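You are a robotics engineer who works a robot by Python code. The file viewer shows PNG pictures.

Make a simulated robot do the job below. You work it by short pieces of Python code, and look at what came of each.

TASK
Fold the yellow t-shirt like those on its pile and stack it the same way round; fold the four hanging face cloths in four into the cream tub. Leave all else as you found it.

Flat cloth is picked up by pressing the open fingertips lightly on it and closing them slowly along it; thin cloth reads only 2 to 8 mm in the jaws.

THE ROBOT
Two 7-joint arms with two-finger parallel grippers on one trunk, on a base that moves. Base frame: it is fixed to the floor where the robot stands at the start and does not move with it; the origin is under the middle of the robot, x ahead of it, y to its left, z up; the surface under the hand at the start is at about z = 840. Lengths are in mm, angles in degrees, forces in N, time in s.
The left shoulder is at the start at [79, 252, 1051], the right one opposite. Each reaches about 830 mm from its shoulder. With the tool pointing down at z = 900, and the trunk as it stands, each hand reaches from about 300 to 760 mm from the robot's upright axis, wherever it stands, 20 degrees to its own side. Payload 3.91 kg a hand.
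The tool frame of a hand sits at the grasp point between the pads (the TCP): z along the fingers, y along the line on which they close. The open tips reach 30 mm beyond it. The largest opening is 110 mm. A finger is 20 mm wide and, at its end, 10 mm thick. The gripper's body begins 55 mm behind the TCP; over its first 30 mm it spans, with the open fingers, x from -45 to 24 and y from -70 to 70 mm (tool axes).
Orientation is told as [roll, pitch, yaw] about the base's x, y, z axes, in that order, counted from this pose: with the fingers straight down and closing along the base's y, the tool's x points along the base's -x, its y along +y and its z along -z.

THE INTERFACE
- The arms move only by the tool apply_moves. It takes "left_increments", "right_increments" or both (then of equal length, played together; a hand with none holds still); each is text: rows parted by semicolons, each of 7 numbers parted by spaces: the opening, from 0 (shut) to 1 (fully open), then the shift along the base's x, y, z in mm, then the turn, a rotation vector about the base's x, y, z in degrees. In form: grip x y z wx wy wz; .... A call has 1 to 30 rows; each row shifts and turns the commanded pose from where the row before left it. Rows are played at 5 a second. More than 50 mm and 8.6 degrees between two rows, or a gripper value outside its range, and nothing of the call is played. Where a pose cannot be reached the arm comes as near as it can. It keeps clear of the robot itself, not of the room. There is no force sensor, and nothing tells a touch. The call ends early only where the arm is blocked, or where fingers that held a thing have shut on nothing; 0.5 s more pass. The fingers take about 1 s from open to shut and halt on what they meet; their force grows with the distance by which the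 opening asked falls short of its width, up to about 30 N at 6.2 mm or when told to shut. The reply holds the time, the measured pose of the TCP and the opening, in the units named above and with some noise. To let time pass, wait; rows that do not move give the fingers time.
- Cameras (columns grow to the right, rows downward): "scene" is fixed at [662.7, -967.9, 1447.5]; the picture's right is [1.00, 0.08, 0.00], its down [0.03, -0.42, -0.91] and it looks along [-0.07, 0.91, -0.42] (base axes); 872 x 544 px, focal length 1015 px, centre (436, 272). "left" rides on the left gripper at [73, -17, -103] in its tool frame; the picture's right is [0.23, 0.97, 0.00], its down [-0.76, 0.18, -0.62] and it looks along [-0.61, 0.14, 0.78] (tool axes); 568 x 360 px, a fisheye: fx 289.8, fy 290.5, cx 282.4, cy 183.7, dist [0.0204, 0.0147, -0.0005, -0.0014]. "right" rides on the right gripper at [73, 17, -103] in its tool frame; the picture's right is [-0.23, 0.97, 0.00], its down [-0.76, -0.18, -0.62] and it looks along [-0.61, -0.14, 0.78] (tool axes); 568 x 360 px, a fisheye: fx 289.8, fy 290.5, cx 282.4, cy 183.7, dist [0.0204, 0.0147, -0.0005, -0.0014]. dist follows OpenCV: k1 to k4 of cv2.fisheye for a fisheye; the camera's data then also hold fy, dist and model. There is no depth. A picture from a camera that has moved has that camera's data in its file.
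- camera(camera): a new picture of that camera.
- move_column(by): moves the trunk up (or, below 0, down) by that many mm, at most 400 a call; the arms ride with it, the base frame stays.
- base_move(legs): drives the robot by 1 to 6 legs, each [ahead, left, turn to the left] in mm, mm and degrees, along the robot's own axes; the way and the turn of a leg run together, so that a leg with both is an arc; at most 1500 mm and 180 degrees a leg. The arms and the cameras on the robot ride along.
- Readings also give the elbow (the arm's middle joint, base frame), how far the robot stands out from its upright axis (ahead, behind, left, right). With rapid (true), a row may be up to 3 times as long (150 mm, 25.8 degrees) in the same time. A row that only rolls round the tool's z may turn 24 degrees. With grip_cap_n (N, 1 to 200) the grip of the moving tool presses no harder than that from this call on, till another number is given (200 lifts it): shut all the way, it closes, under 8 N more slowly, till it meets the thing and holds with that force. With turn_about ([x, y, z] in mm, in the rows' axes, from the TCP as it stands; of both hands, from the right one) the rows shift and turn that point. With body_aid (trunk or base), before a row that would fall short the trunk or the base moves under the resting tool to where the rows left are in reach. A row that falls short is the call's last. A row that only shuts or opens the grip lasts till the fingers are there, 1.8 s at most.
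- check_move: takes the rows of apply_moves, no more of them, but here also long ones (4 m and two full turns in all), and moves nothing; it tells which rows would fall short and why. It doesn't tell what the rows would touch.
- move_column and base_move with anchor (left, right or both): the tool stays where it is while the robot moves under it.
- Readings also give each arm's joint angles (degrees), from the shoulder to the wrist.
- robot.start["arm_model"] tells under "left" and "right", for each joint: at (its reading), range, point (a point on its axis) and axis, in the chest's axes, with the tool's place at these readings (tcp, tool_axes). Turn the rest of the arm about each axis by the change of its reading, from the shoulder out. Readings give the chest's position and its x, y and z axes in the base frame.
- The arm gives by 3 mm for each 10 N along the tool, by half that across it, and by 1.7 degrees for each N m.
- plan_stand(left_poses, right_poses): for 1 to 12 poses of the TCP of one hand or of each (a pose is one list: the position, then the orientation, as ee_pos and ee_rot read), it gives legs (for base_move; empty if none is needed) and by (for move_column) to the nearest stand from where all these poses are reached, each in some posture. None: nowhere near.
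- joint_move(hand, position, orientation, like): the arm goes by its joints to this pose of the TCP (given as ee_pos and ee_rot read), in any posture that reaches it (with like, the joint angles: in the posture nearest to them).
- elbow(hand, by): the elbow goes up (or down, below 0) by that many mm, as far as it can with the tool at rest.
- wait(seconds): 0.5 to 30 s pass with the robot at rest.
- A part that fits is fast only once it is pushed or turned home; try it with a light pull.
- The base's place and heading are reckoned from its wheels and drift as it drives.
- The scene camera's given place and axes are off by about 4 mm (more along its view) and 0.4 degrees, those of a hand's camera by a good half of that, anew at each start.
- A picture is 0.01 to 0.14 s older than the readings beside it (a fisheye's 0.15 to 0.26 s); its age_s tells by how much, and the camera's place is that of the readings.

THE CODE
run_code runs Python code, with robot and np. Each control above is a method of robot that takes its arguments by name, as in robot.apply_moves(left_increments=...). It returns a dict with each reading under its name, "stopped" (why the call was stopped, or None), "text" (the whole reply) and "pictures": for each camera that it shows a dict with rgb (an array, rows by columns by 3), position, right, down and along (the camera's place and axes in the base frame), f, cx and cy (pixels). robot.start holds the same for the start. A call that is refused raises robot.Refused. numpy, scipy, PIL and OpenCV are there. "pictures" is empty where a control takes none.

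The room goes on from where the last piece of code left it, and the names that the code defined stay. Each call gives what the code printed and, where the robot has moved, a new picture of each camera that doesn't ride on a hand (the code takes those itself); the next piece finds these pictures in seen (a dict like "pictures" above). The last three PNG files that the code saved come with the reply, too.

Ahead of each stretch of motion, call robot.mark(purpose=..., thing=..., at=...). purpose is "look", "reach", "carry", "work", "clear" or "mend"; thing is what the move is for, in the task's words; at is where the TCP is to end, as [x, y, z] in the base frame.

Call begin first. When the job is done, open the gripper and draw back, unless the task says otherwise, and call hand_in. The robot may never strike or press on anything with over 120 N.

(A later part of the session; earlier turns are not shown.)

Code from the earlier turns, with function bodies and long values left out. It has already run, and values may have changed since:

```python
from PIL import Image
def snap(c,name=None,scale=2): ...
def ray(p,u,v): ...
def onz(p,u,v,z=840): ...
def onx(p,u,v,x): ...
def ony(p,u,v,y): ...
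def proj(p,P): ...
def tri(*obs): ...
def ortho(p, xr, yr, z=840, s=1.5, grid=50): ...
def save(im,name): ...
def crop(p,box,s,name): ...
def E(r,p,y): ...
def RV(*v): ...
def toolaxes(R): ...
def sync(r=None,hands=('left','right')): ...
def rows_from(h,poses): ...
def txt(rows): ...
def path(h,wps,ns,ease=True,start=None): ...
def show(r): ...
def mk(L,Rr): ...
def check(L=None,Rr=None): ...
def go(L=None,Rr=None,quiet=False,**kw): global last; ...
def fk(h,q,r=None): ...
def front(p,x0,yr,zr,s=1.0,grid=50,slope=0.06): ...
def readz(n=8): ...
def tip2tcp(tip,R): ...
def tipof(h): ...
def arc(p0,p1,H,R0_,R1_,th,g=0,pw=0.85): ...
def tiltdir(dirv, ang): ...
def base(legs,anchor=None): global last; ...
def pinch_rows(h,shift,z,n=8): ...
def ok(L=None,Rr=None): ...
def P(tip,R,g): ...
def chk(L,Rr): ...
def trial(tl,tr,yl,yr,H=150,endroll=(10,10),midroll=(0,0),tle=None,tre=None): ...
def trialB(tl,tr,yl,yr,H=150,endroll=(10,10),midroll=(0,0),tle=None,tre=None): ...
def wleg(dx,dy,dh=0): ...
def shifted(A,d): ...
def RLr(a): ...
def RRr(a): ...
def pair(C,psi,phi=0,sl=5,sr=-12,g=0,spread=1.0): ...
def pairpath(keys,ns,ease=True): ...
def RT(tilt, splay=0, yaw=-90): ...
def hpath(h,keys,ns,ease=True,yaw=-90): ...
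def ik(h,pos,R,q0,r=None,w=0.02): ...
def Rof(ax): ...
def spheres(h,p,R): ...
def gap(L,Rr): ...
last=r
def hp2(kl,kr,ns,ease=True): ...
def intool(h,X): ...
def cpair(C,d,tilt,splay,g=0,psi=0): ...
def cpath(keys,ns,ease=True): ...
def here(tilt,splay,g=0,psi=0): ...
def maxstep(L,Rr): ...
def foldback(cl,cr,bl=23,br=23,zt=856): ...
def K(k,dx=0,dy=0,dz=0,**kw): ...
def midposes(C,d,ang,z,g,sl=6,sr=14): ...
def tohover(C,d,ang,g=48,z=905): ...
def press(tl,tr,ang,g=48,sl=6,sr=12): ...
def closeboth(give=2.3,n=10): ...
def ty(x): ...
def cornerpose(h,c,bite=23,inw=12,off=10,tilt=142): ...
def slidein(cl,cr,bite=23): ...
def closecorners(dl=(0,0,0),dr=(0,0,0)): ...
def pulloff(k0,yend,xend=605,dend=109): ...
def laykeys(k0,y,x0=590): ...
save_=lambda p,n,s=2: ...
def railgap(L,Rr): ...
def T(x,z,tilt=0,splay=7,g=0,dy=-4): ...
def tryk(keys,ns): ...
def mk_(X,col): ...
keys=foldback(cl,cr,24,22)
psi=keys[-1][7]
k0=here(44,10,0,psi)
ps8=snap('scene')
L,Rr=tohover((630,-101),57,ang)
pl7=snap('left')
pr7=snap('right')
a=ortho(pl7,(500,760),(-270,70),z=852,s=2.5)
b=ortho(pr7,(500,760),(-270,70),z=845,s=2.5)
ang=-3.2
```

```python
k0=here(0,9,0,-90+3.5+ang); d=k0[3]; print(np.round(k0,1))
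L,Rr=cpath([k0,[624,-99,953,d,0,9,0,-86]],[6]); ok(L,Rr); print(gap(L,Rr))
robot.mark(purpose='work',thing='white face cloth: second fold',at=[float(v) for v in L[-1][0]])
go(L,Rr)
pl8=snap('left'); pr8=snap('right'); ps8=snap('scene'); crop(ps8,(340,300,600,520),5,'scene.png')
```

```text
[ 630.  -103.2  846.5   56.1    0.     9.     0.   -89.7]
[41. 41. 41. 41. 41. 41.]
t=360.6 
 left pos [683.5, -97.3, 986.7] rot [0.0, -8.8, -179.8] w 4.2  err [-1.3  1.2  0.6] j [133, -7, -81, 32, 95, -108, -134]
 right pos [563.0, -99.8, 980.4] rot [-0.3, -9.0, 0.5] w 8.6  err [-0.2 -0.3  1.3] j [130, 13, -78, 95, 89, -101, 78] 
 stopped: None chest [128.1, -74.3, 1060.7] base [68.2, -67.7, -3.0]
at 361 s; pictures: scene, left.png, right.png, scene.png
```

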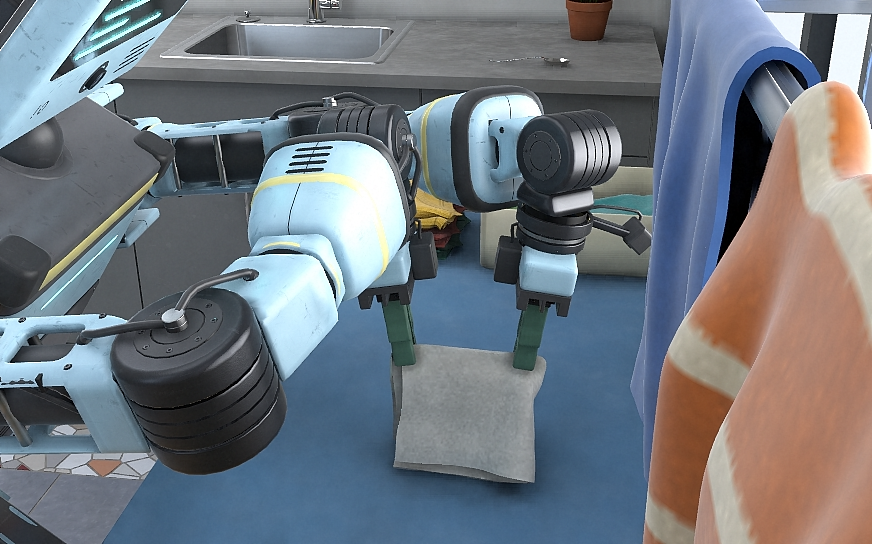

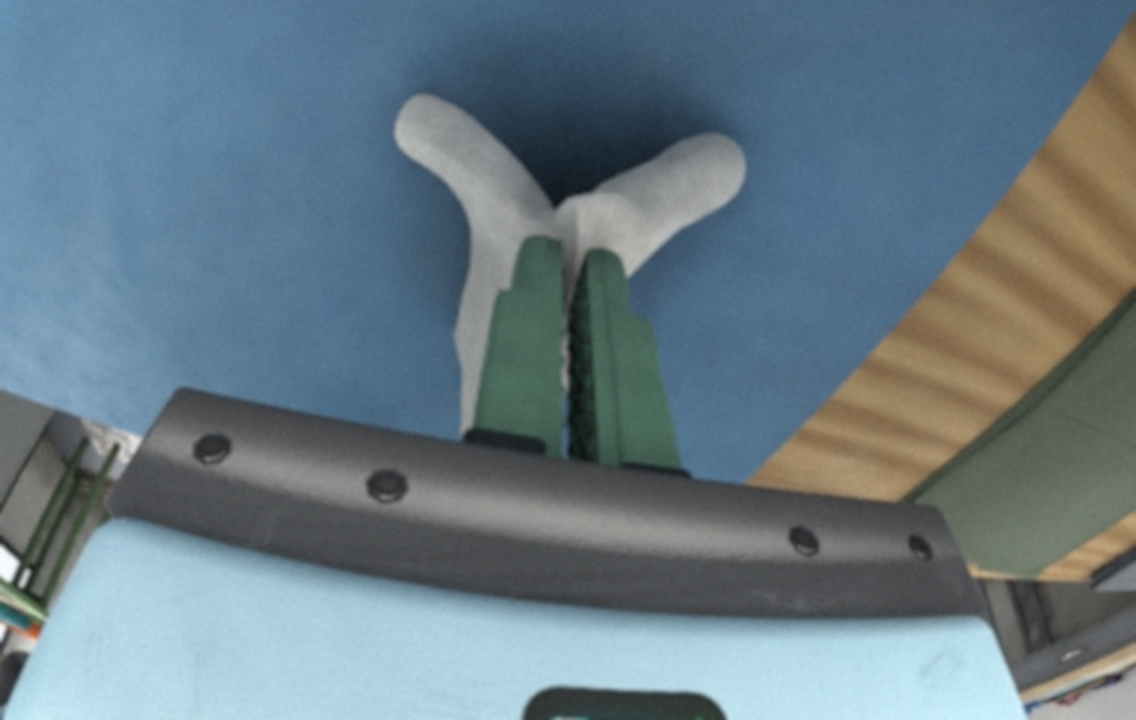

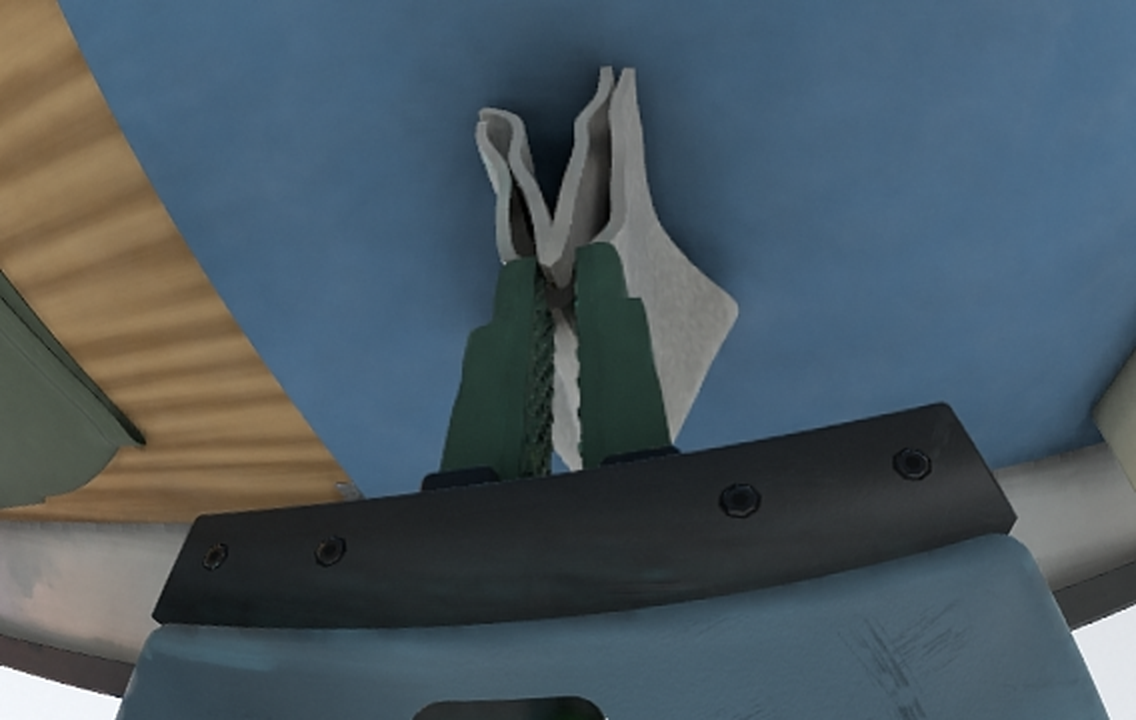

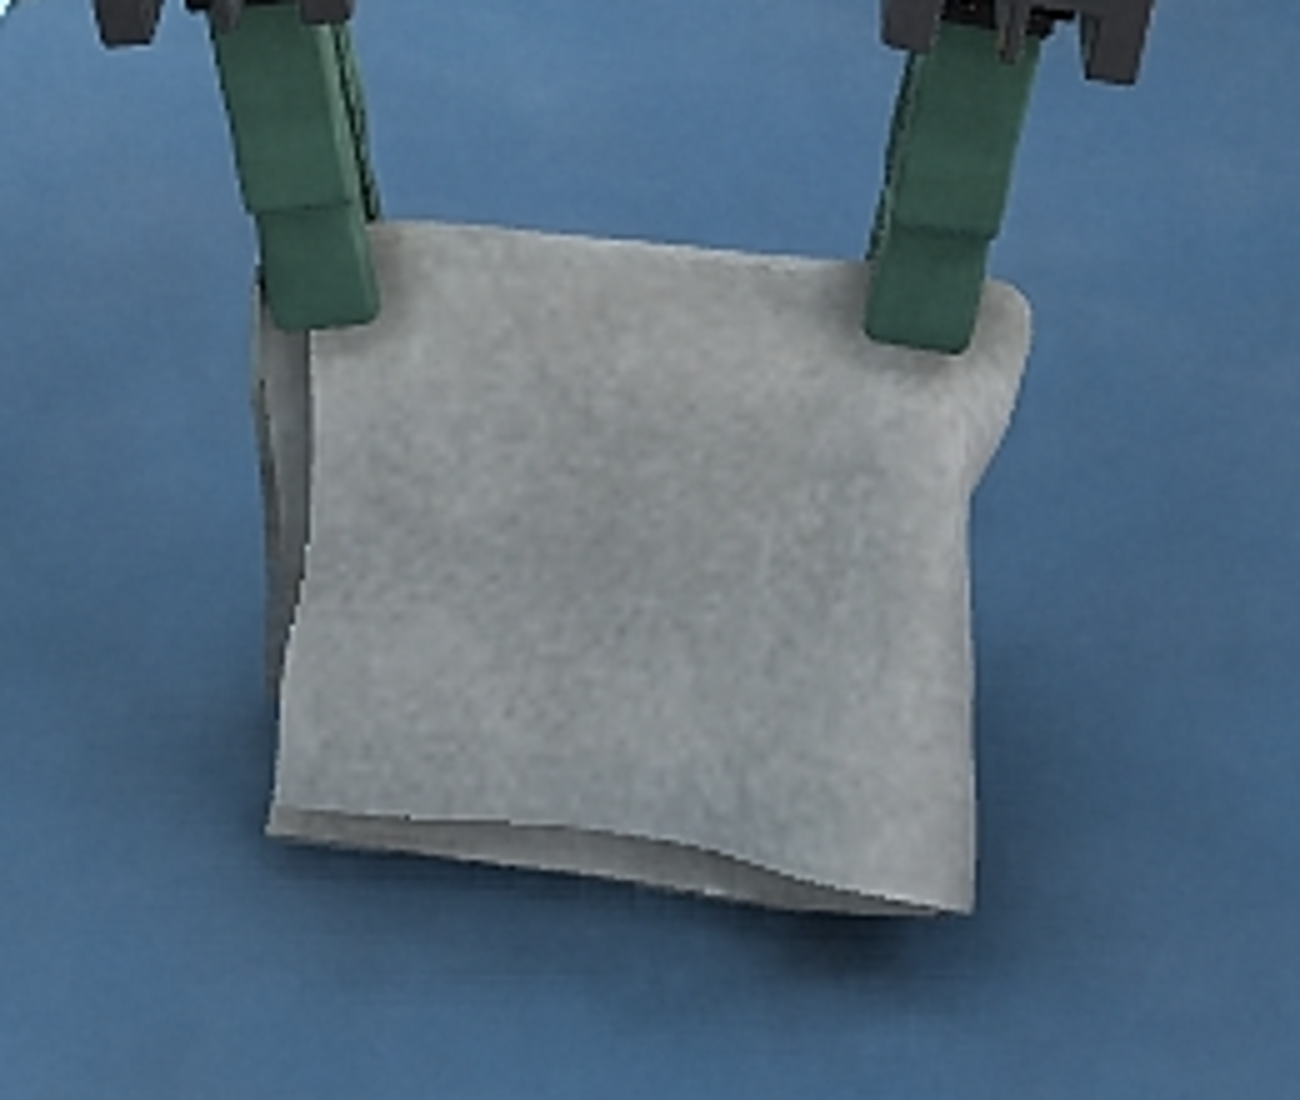

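```python
k0=here(0,9,0,-86); k0[3]=d
L,Rr=cpath([k0,[622,-72,1022,d,3,10,0,-48],[632,-42,1080,d,10,11,0,0]],[7,9]); ok(L,Rr); print(gap(L,Rr),railgap(L,Rr))
robot.mark(purpose='carry',thing='white face cloth to the cream tub',at=[675,510,935])
go(L,Rr)
b=last['robot x, y, heading']; print(b)
base([wleg(136-b[0],398-b[1],-3.6-b[2])])
pl8=snap('left'); pr8=snap('right')
print(np.round(here(10,11),1))
a=ortho(pl8,(590,950),(300,600),z=938,s=2); b=ortho(pr8,(590,950),(300,600),z=935,s=2); c=ortho(pr8,(590,950),(300,600),z=872,s=2)
Image.fromarray(np.hstack([a,b,c])).save('o.png')
```

```text
[41. 41. 42. 43. 43. 44. 44. 45. 45. 46. 46. 46. 47. 47. 48. 48.] [109, 101, 94, 87, 83, 82, 82, 85, 89, 95, 103, 112, 122, 132, 141, 145]
t=364.5 
 left pos [629.8, 20.8, 1113.7] rot [10.5, -10.8, -95.6] w 4.4  err [-0.9  0.8  1.2] j [143, 28, -76, 83, 103, -100, -32]
 right pos [622.7, -103.1, 1106.8] rot [-10.5, -10.8, 88.4] w 7.7  err [-0.4  0.3  1.3] j [139, 10, -70, 73, 94, -102, -24] 
 stopped: None chest [128.1, -74.4, 1060.4] base [68.2, -67.7, -3.0]
[68.2, -67.7, -3.0]
t=369.5 
 left pos [696.5, 471.5, 1112.8] rot [10.4, -10.8, -96.1] w 4.4  err [ 65.8 451.5   0.3] j [143, 28, -76, 83, 103, -100, -32]
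 right pos [687.5, 347.5, 1106.5] rot [-10.5, -10.8, 87.9] w 7.7  err [ 64.4 450.9   1. ] j [139, 10, -70, 73, 94, -102, -24] 
 stopped: None chest [193.0, 383.1, 1060.3] base [132.3, 385.3, -4.1]
[ 697.2  409.1 1080.7   56.4   10.    11.     0.     0. ]
at 370 s; pictures: scene, left.png, right.png, o.png
```

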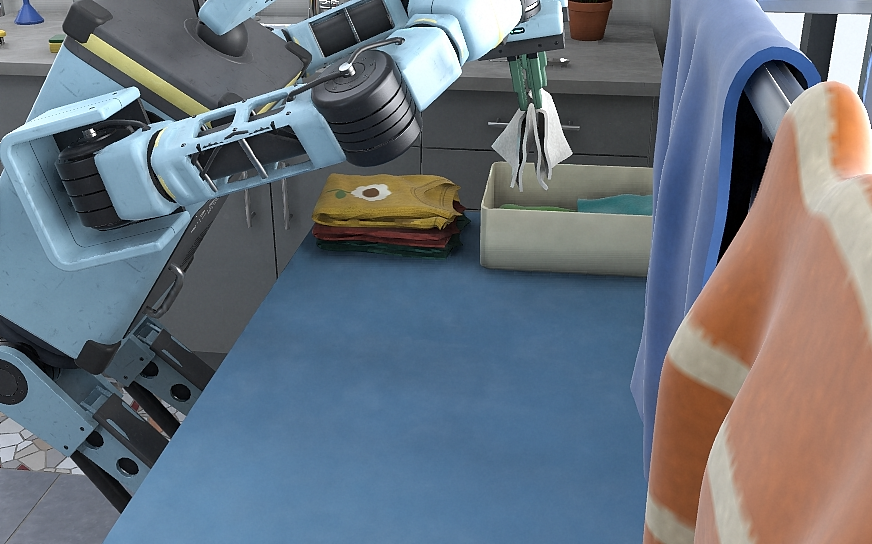

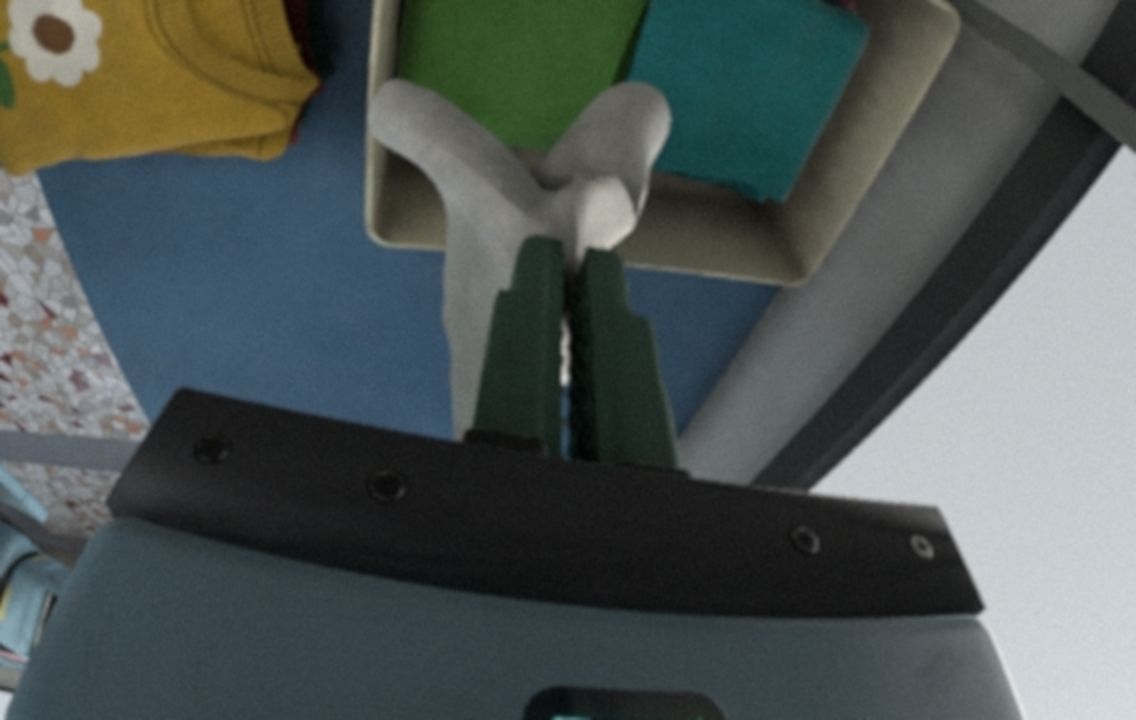

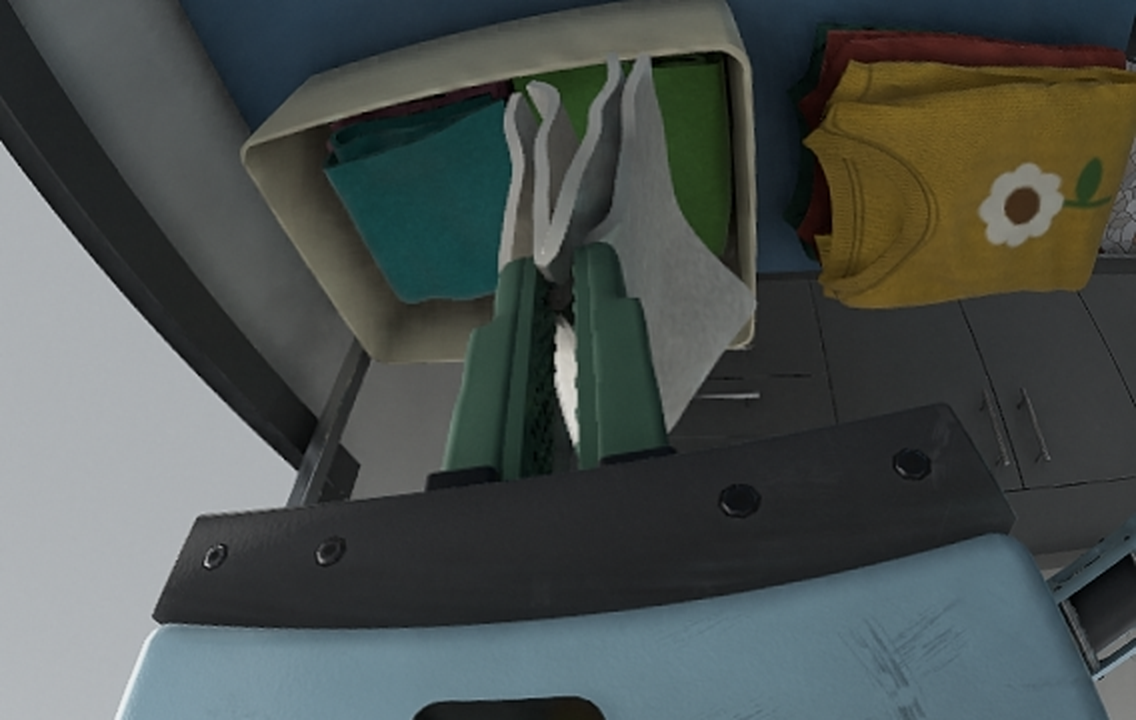

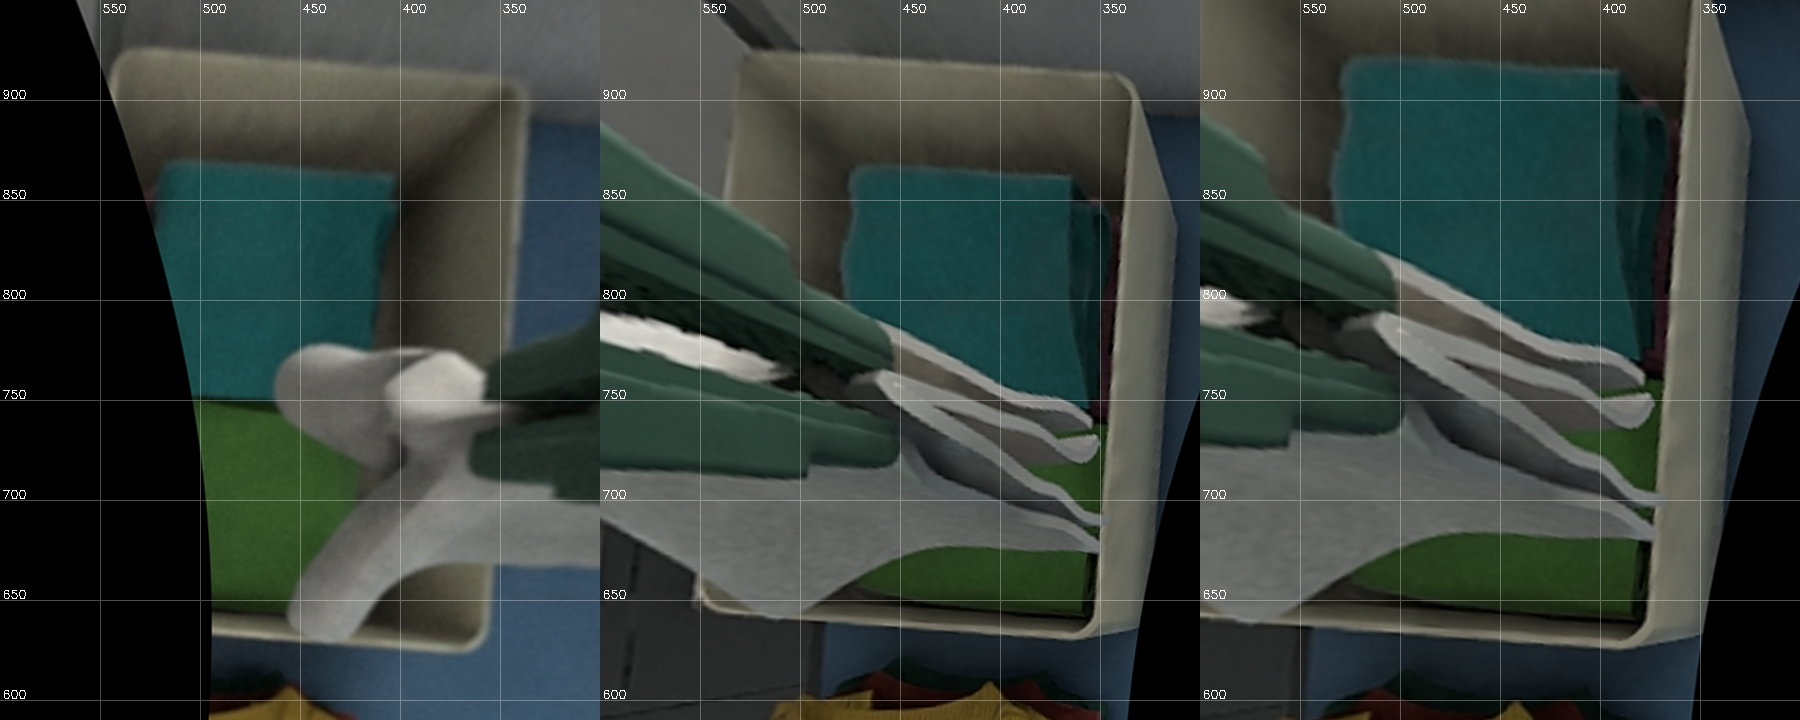

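```python
print('teal far-left',tri((pl8,434,12.5),(pr8,202.5,151)))
print('teal far-right',tri((pl8,392,100),(pr8,162,84)))
print('white near roll end',tri((pl8,190,50),(pr8,377,152)))
ps8=seen['scene']
print('near roll end scene',ony(ps8,492,147,480),'far roll end',ony(ps8,572,152,480))
print('open corners',ony(ps8,512,187,345),ony(ps8,546,190,345))
print('teal left edge near',ony(ps8,578,199,520),'mid',ony(ps8,625,195,515),'green',ony(ps8,510,204,525),ony(ps8,560,207,525))
print(tipof('left'),tipof('right'), proj(ps8,tipof('left')),proj(ps8,tipof('right')))
crop(ps8,(470,60,670,230),6,'a.png')
```

```text
teal far-left (array([900.8, 510.2, 892.9]), [0.7, 0.7])
teal far-right (array([891.6, 379.6, 898.6]), [0.3, 0.3])
white near roll end (array([642.4, 465.8, 982.2]), [0.8, 0.8])
near roll end scene [635.4 480.  986.6] far roll end [753.6 480.  981.8]
open corners [666.6 345.  973.3] [713.  345.  970.3]
teal left edge near [769.6 520.  893.3] mid [840.4 515.  903.7] green [664.9 525.  880.1] [742.8 525.  877.3]
[ 701.3  465.4 1083.8] [ 693.2  352.8 1077.5] [539.6  85.8] [534.6 111.5]
at 370 s; pictures: a.png
```

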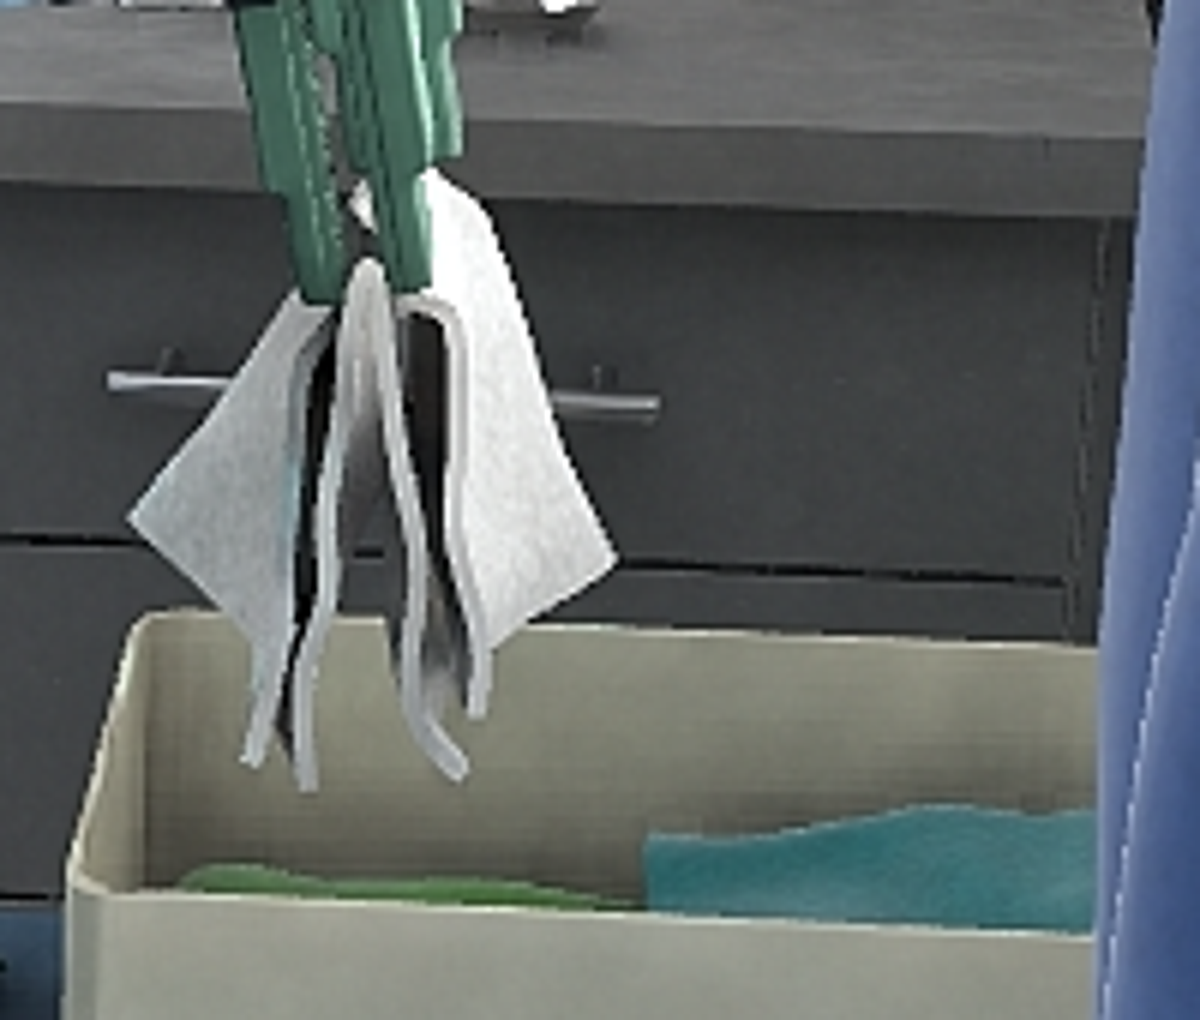

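```python
k0=here(10,11); k0[3]=d
keys=[k0,K(T(772,1066,19,9),dy=-8),T(828,1032,27,8),T(838,1007,29,7),T(818,995,28,7),T(785,984,24,7),T(756,972,18,7)]
L,Rr=cpath(keys,[4,3,2,2,3,3]); ok(L,Rr); print(gap(L,Rr),railgap(L,Rr))
go(L,Rr)
pl8=snap('left'); pr8=snap('right'); ps8=snap('scene'); crop(ps8,(470,90,670,260),6,'scene.png')
```

```text
[47. 45. 43. 41. 40. 38. 37. 35. 33. 33. 33. 33. 33. 33. 33. 33. 33.] [102, 94, 86, 79, 74, 74, 80, 91, 100, 111, 120, 127, 132, 136, 139, 141, 142]
t=375.9 
 left pos [750.4, 508.3, 1004.2] rot [18.2, -6.8, -95.7] w 4.2  err [-0.1  0.5  0.4] j [134, 35, -83, 90, 88, -88, -35]
 right pos [743.2, 389.6, 996.5] rot [-18.0, -6.6, 88.6] w 7.3  err [ 0.   1.  -0.3] j [131, 4, -79, 69, 80, -90, -26] 
 stopped: None chest [193.1, 382.9, 1058.9] base [132.3, 385.4, -4.1]
at 376 s; pictures: scene, left.png, right.png, scene.png
```

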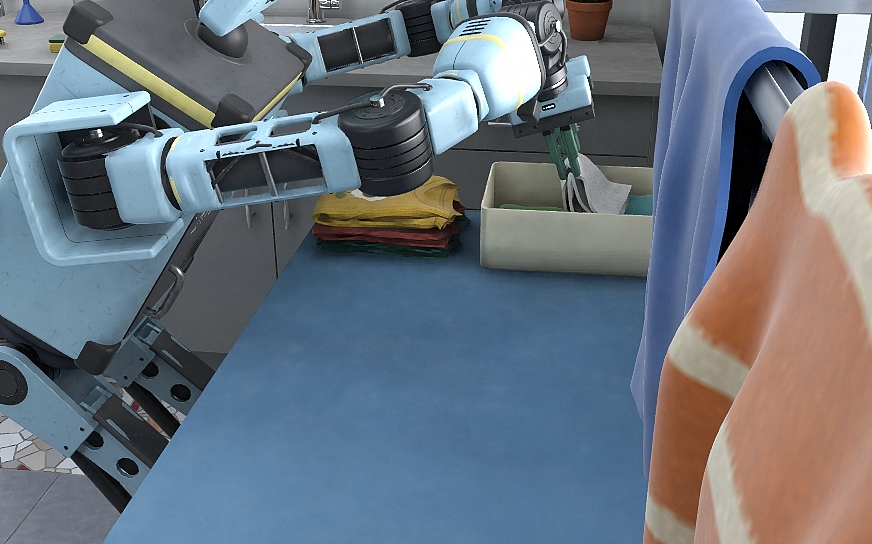

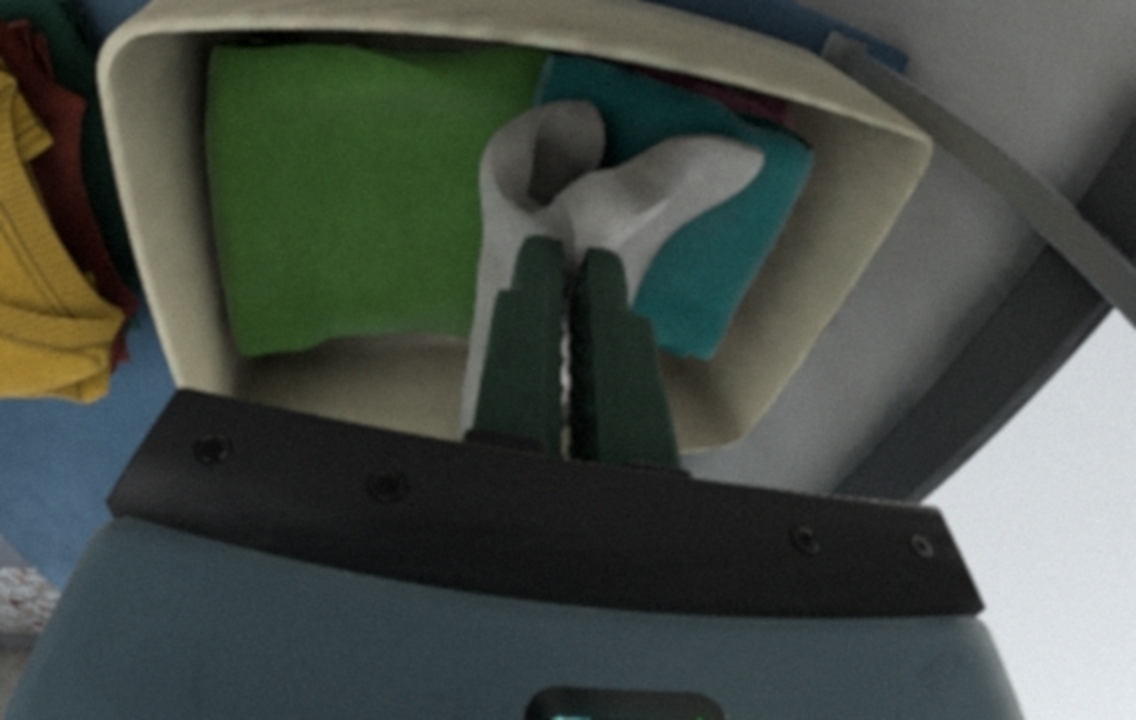

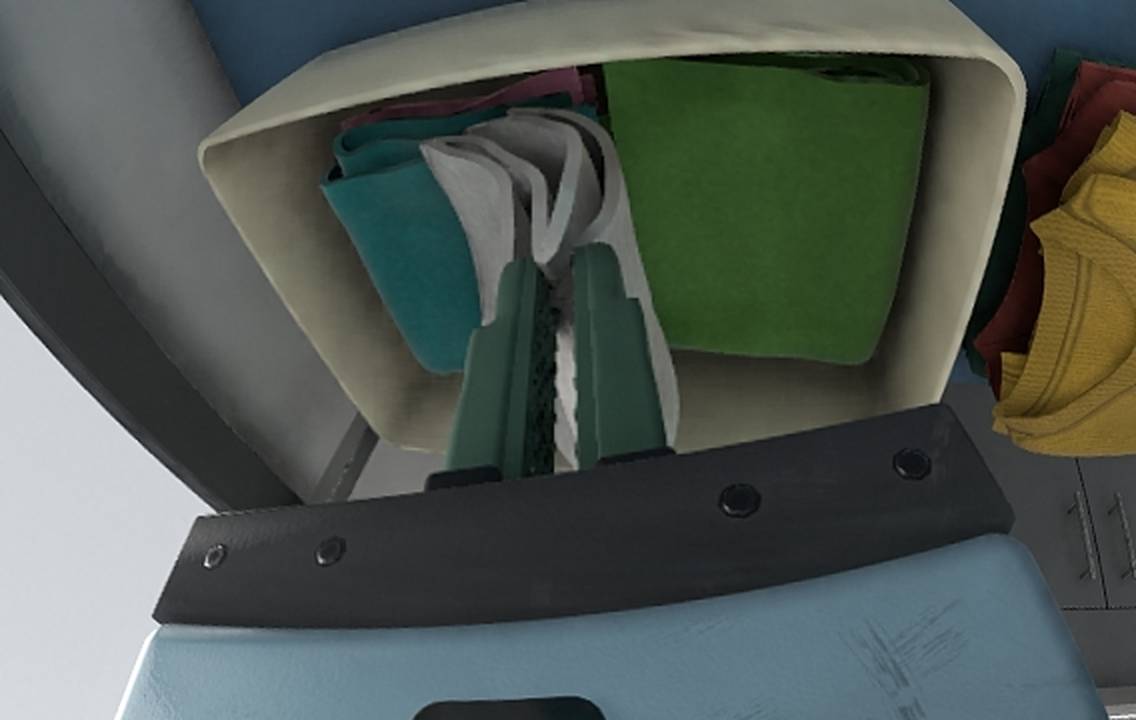

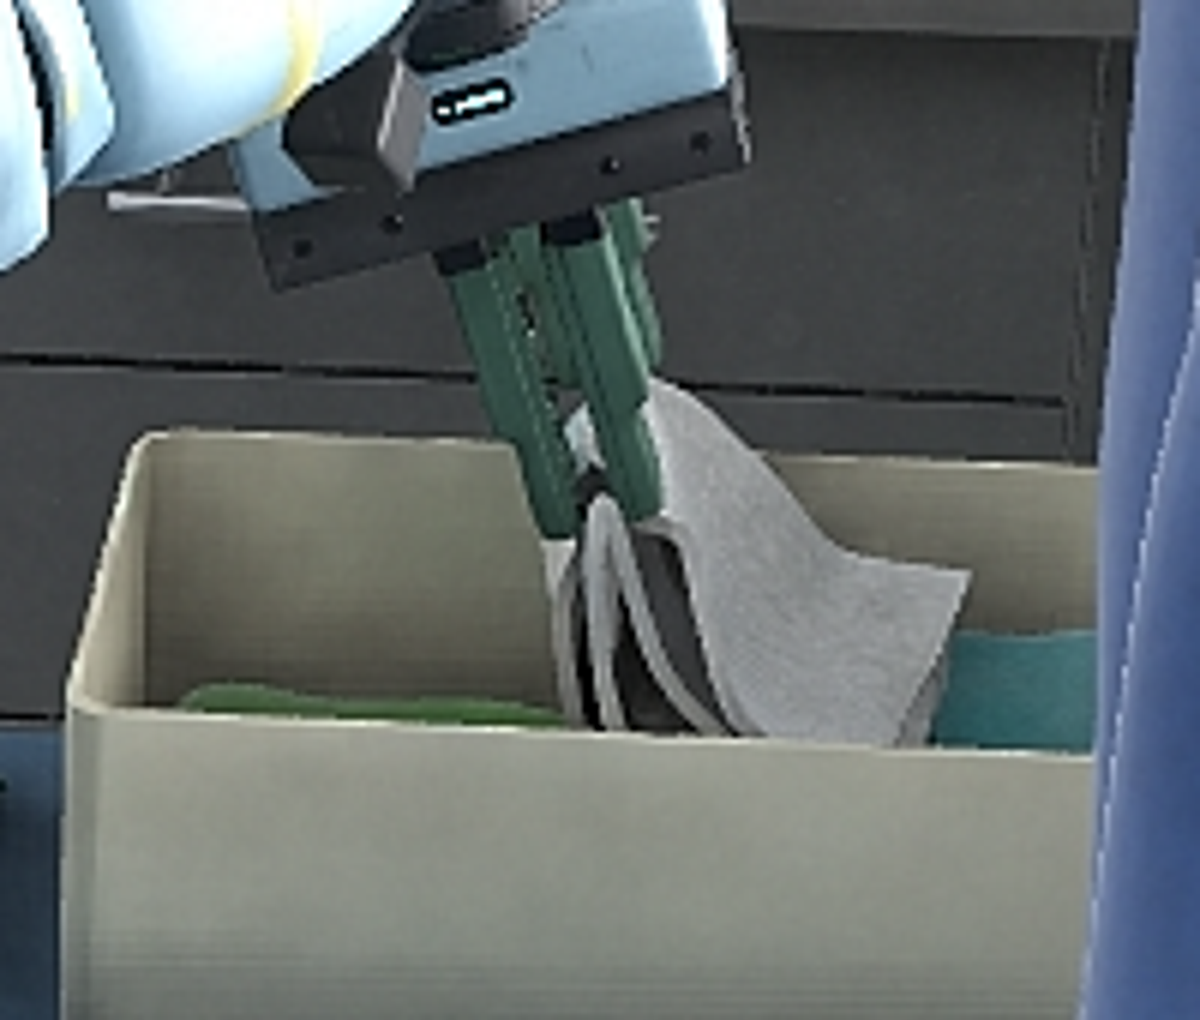

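```python
k0=here(18,7); k0[3]=d
L,Rr=cpath([k0,T(722,957,12,7),T(690,936,6,7),T(669,915,2,7),T(668,903,1,7)],[3,3,2,2]); ok(L,Rr)
go(L,Rr)
pl8=snap('left'); pr8=snap('right'); ps8=snap('scene'); crop(ps8,(470,90,670,260),6,'scene.png')
```

```text
t=378.3 
 left pos [670.9, 513.0, 936.0] rot [1.1, -7.2, -93.8] w 4.2  err [-0.2  0.4 -0.3] j [128, 39, -84, 100, 98, -91, -28]
 right pos [663.6, 394.3, 928.5] rot [-0.9, -6.7, 86.6] w 7.0  err [-0.2  1.  -0.8] j [123, 6, -78, 80, 89, -95, -17] 
 stopped: None chest [192.9, 383.1, 1060.5] base [132.3, 385.4, -4.1]
at 378 s; pictures: scene, left.png, right.png, scene.png
```

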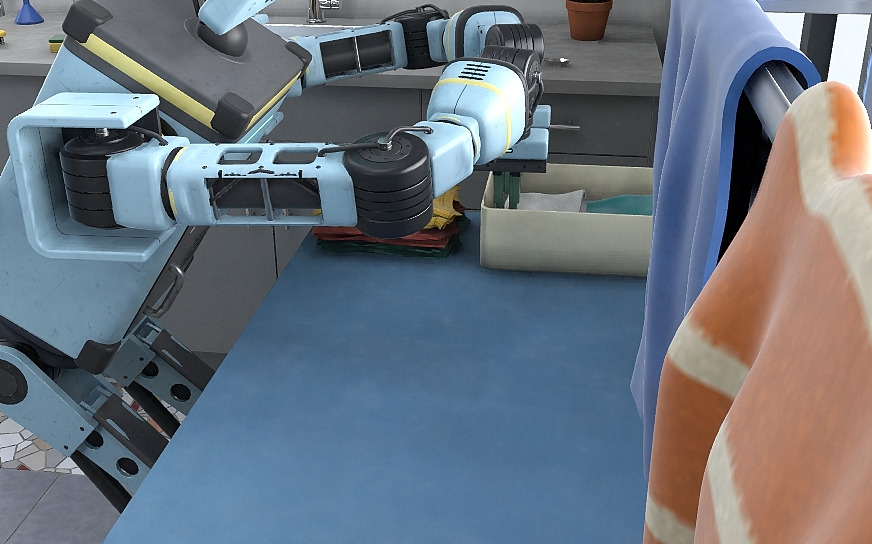

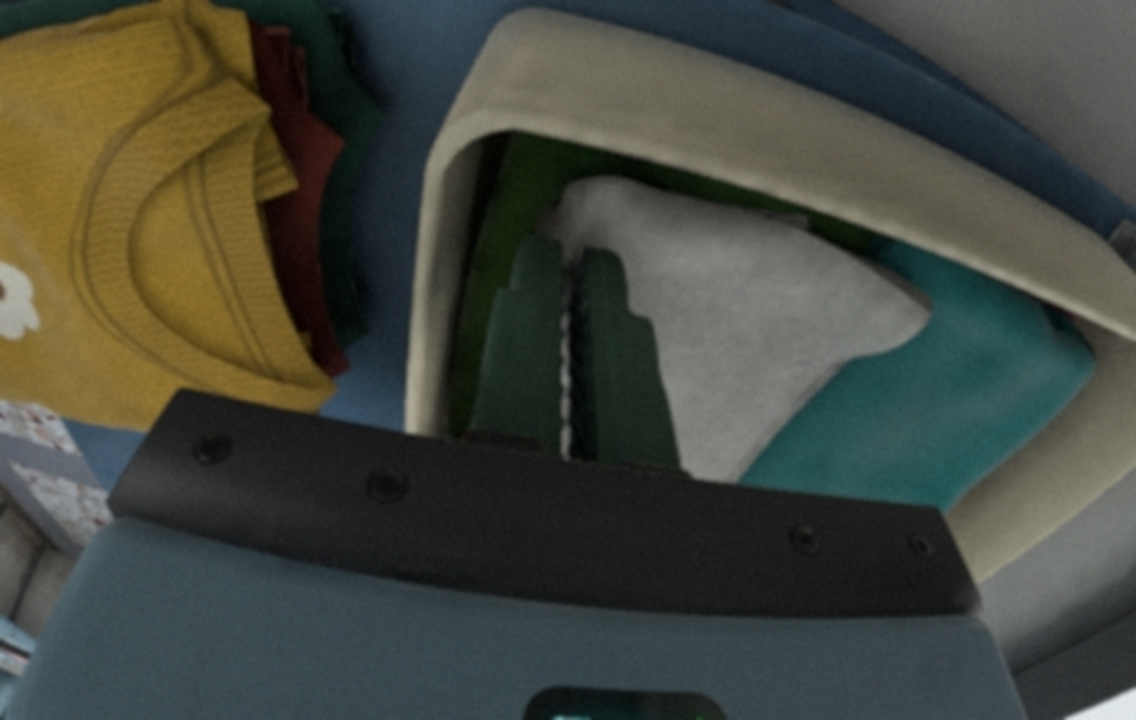

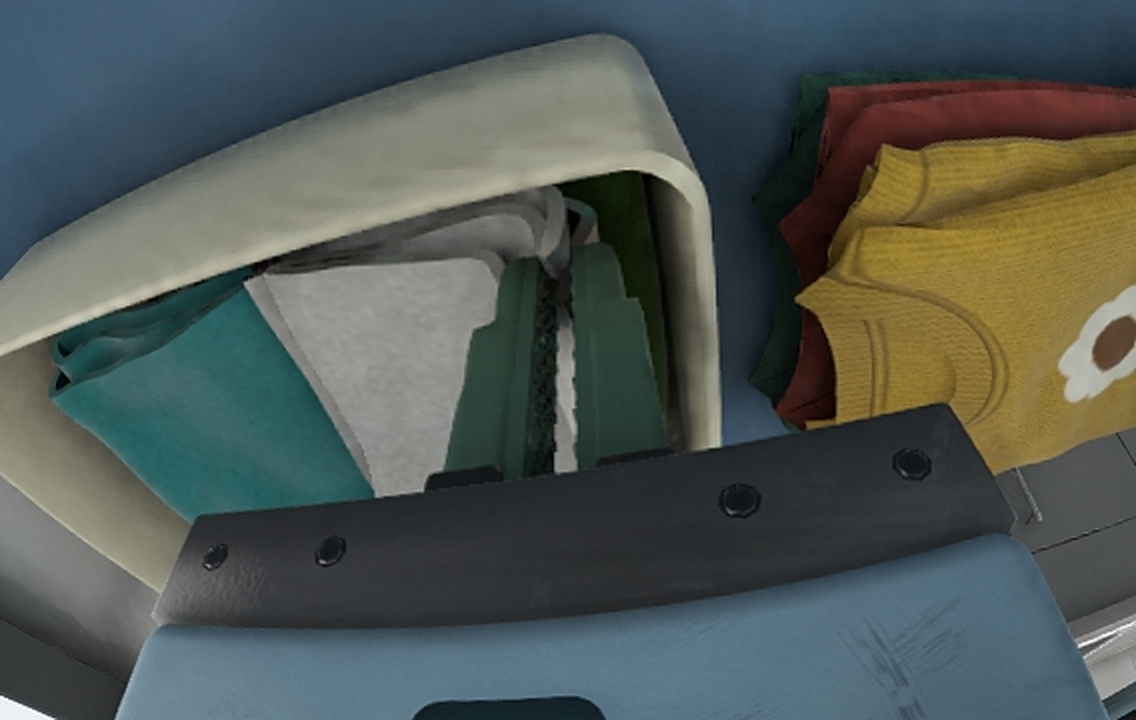

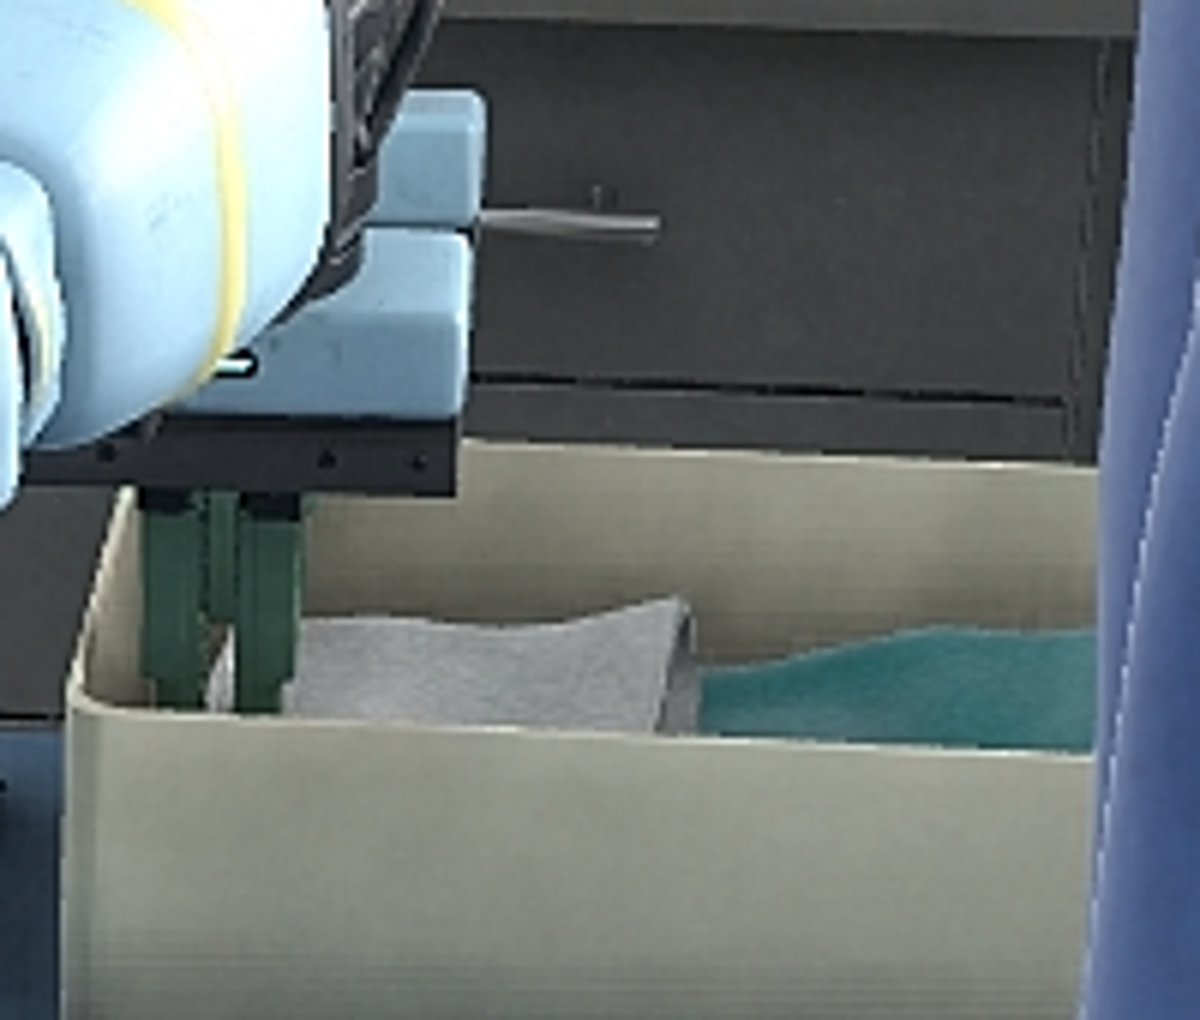

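```python
print(onz(pl8,438/2,200/2,938),onz(pl8,428/2,380/2,938),onz(pr8,700/2,250/2,932),onz(pr8,706/2,420/2,932))
k0=here(1,7); k0[3]=d
L,Rr=cpath([k0,K(k0,1,0,2,g=25),K(k0,1,0,22,g=27),K(k0,1,0,70,g=34,tilt=4,d=d+4,splay=8),K(k0,8,-5,130,g=80,tilt=10,d=d+22,splay=9)],[2,2,3,3],ease=False); ok(L,Rr)
robot.mark(purpose='clear',thing='white face cloth',at=[float(v) for v in L[-1][0]])
go(L,Rr)
pl8=snap('left'); pr8=snap('right')
a=ortho(pl8,(590,950),(300,600),z=895,s=2); b=ortho(pr8,(590,950),(300,600),z=888,s=2)
Image.fromarray(np.hstack([a,b])).save('o.png')
```

```text
[642.  545.5 938. ] [640.5 497.2 938. ] [632.1 375.1 932. ] [636.9 425.5 932. ]
t=385.6 
 left pos [675.6, 531.6, 1066.6] rot [10.0, -8.9, -95.2] w 80.3  err [-0.3  0.7  0.9] j [139, 40, -77, 97, 102, -98, -31]
 right pos [665.4, 367.0, 1058.9] rot [-10.1, -8.9, 88.3] w 80.1  err [-0.4  1.4  0.2] j [134, 10, -71, 82, 92, -100, -18] 
 stopped: None chest [192.8, 383.2, 1061.0] base [132.3, 385.5, -4.1]
at 386 s; pictures: scene, left.png, right.png, o.png
```

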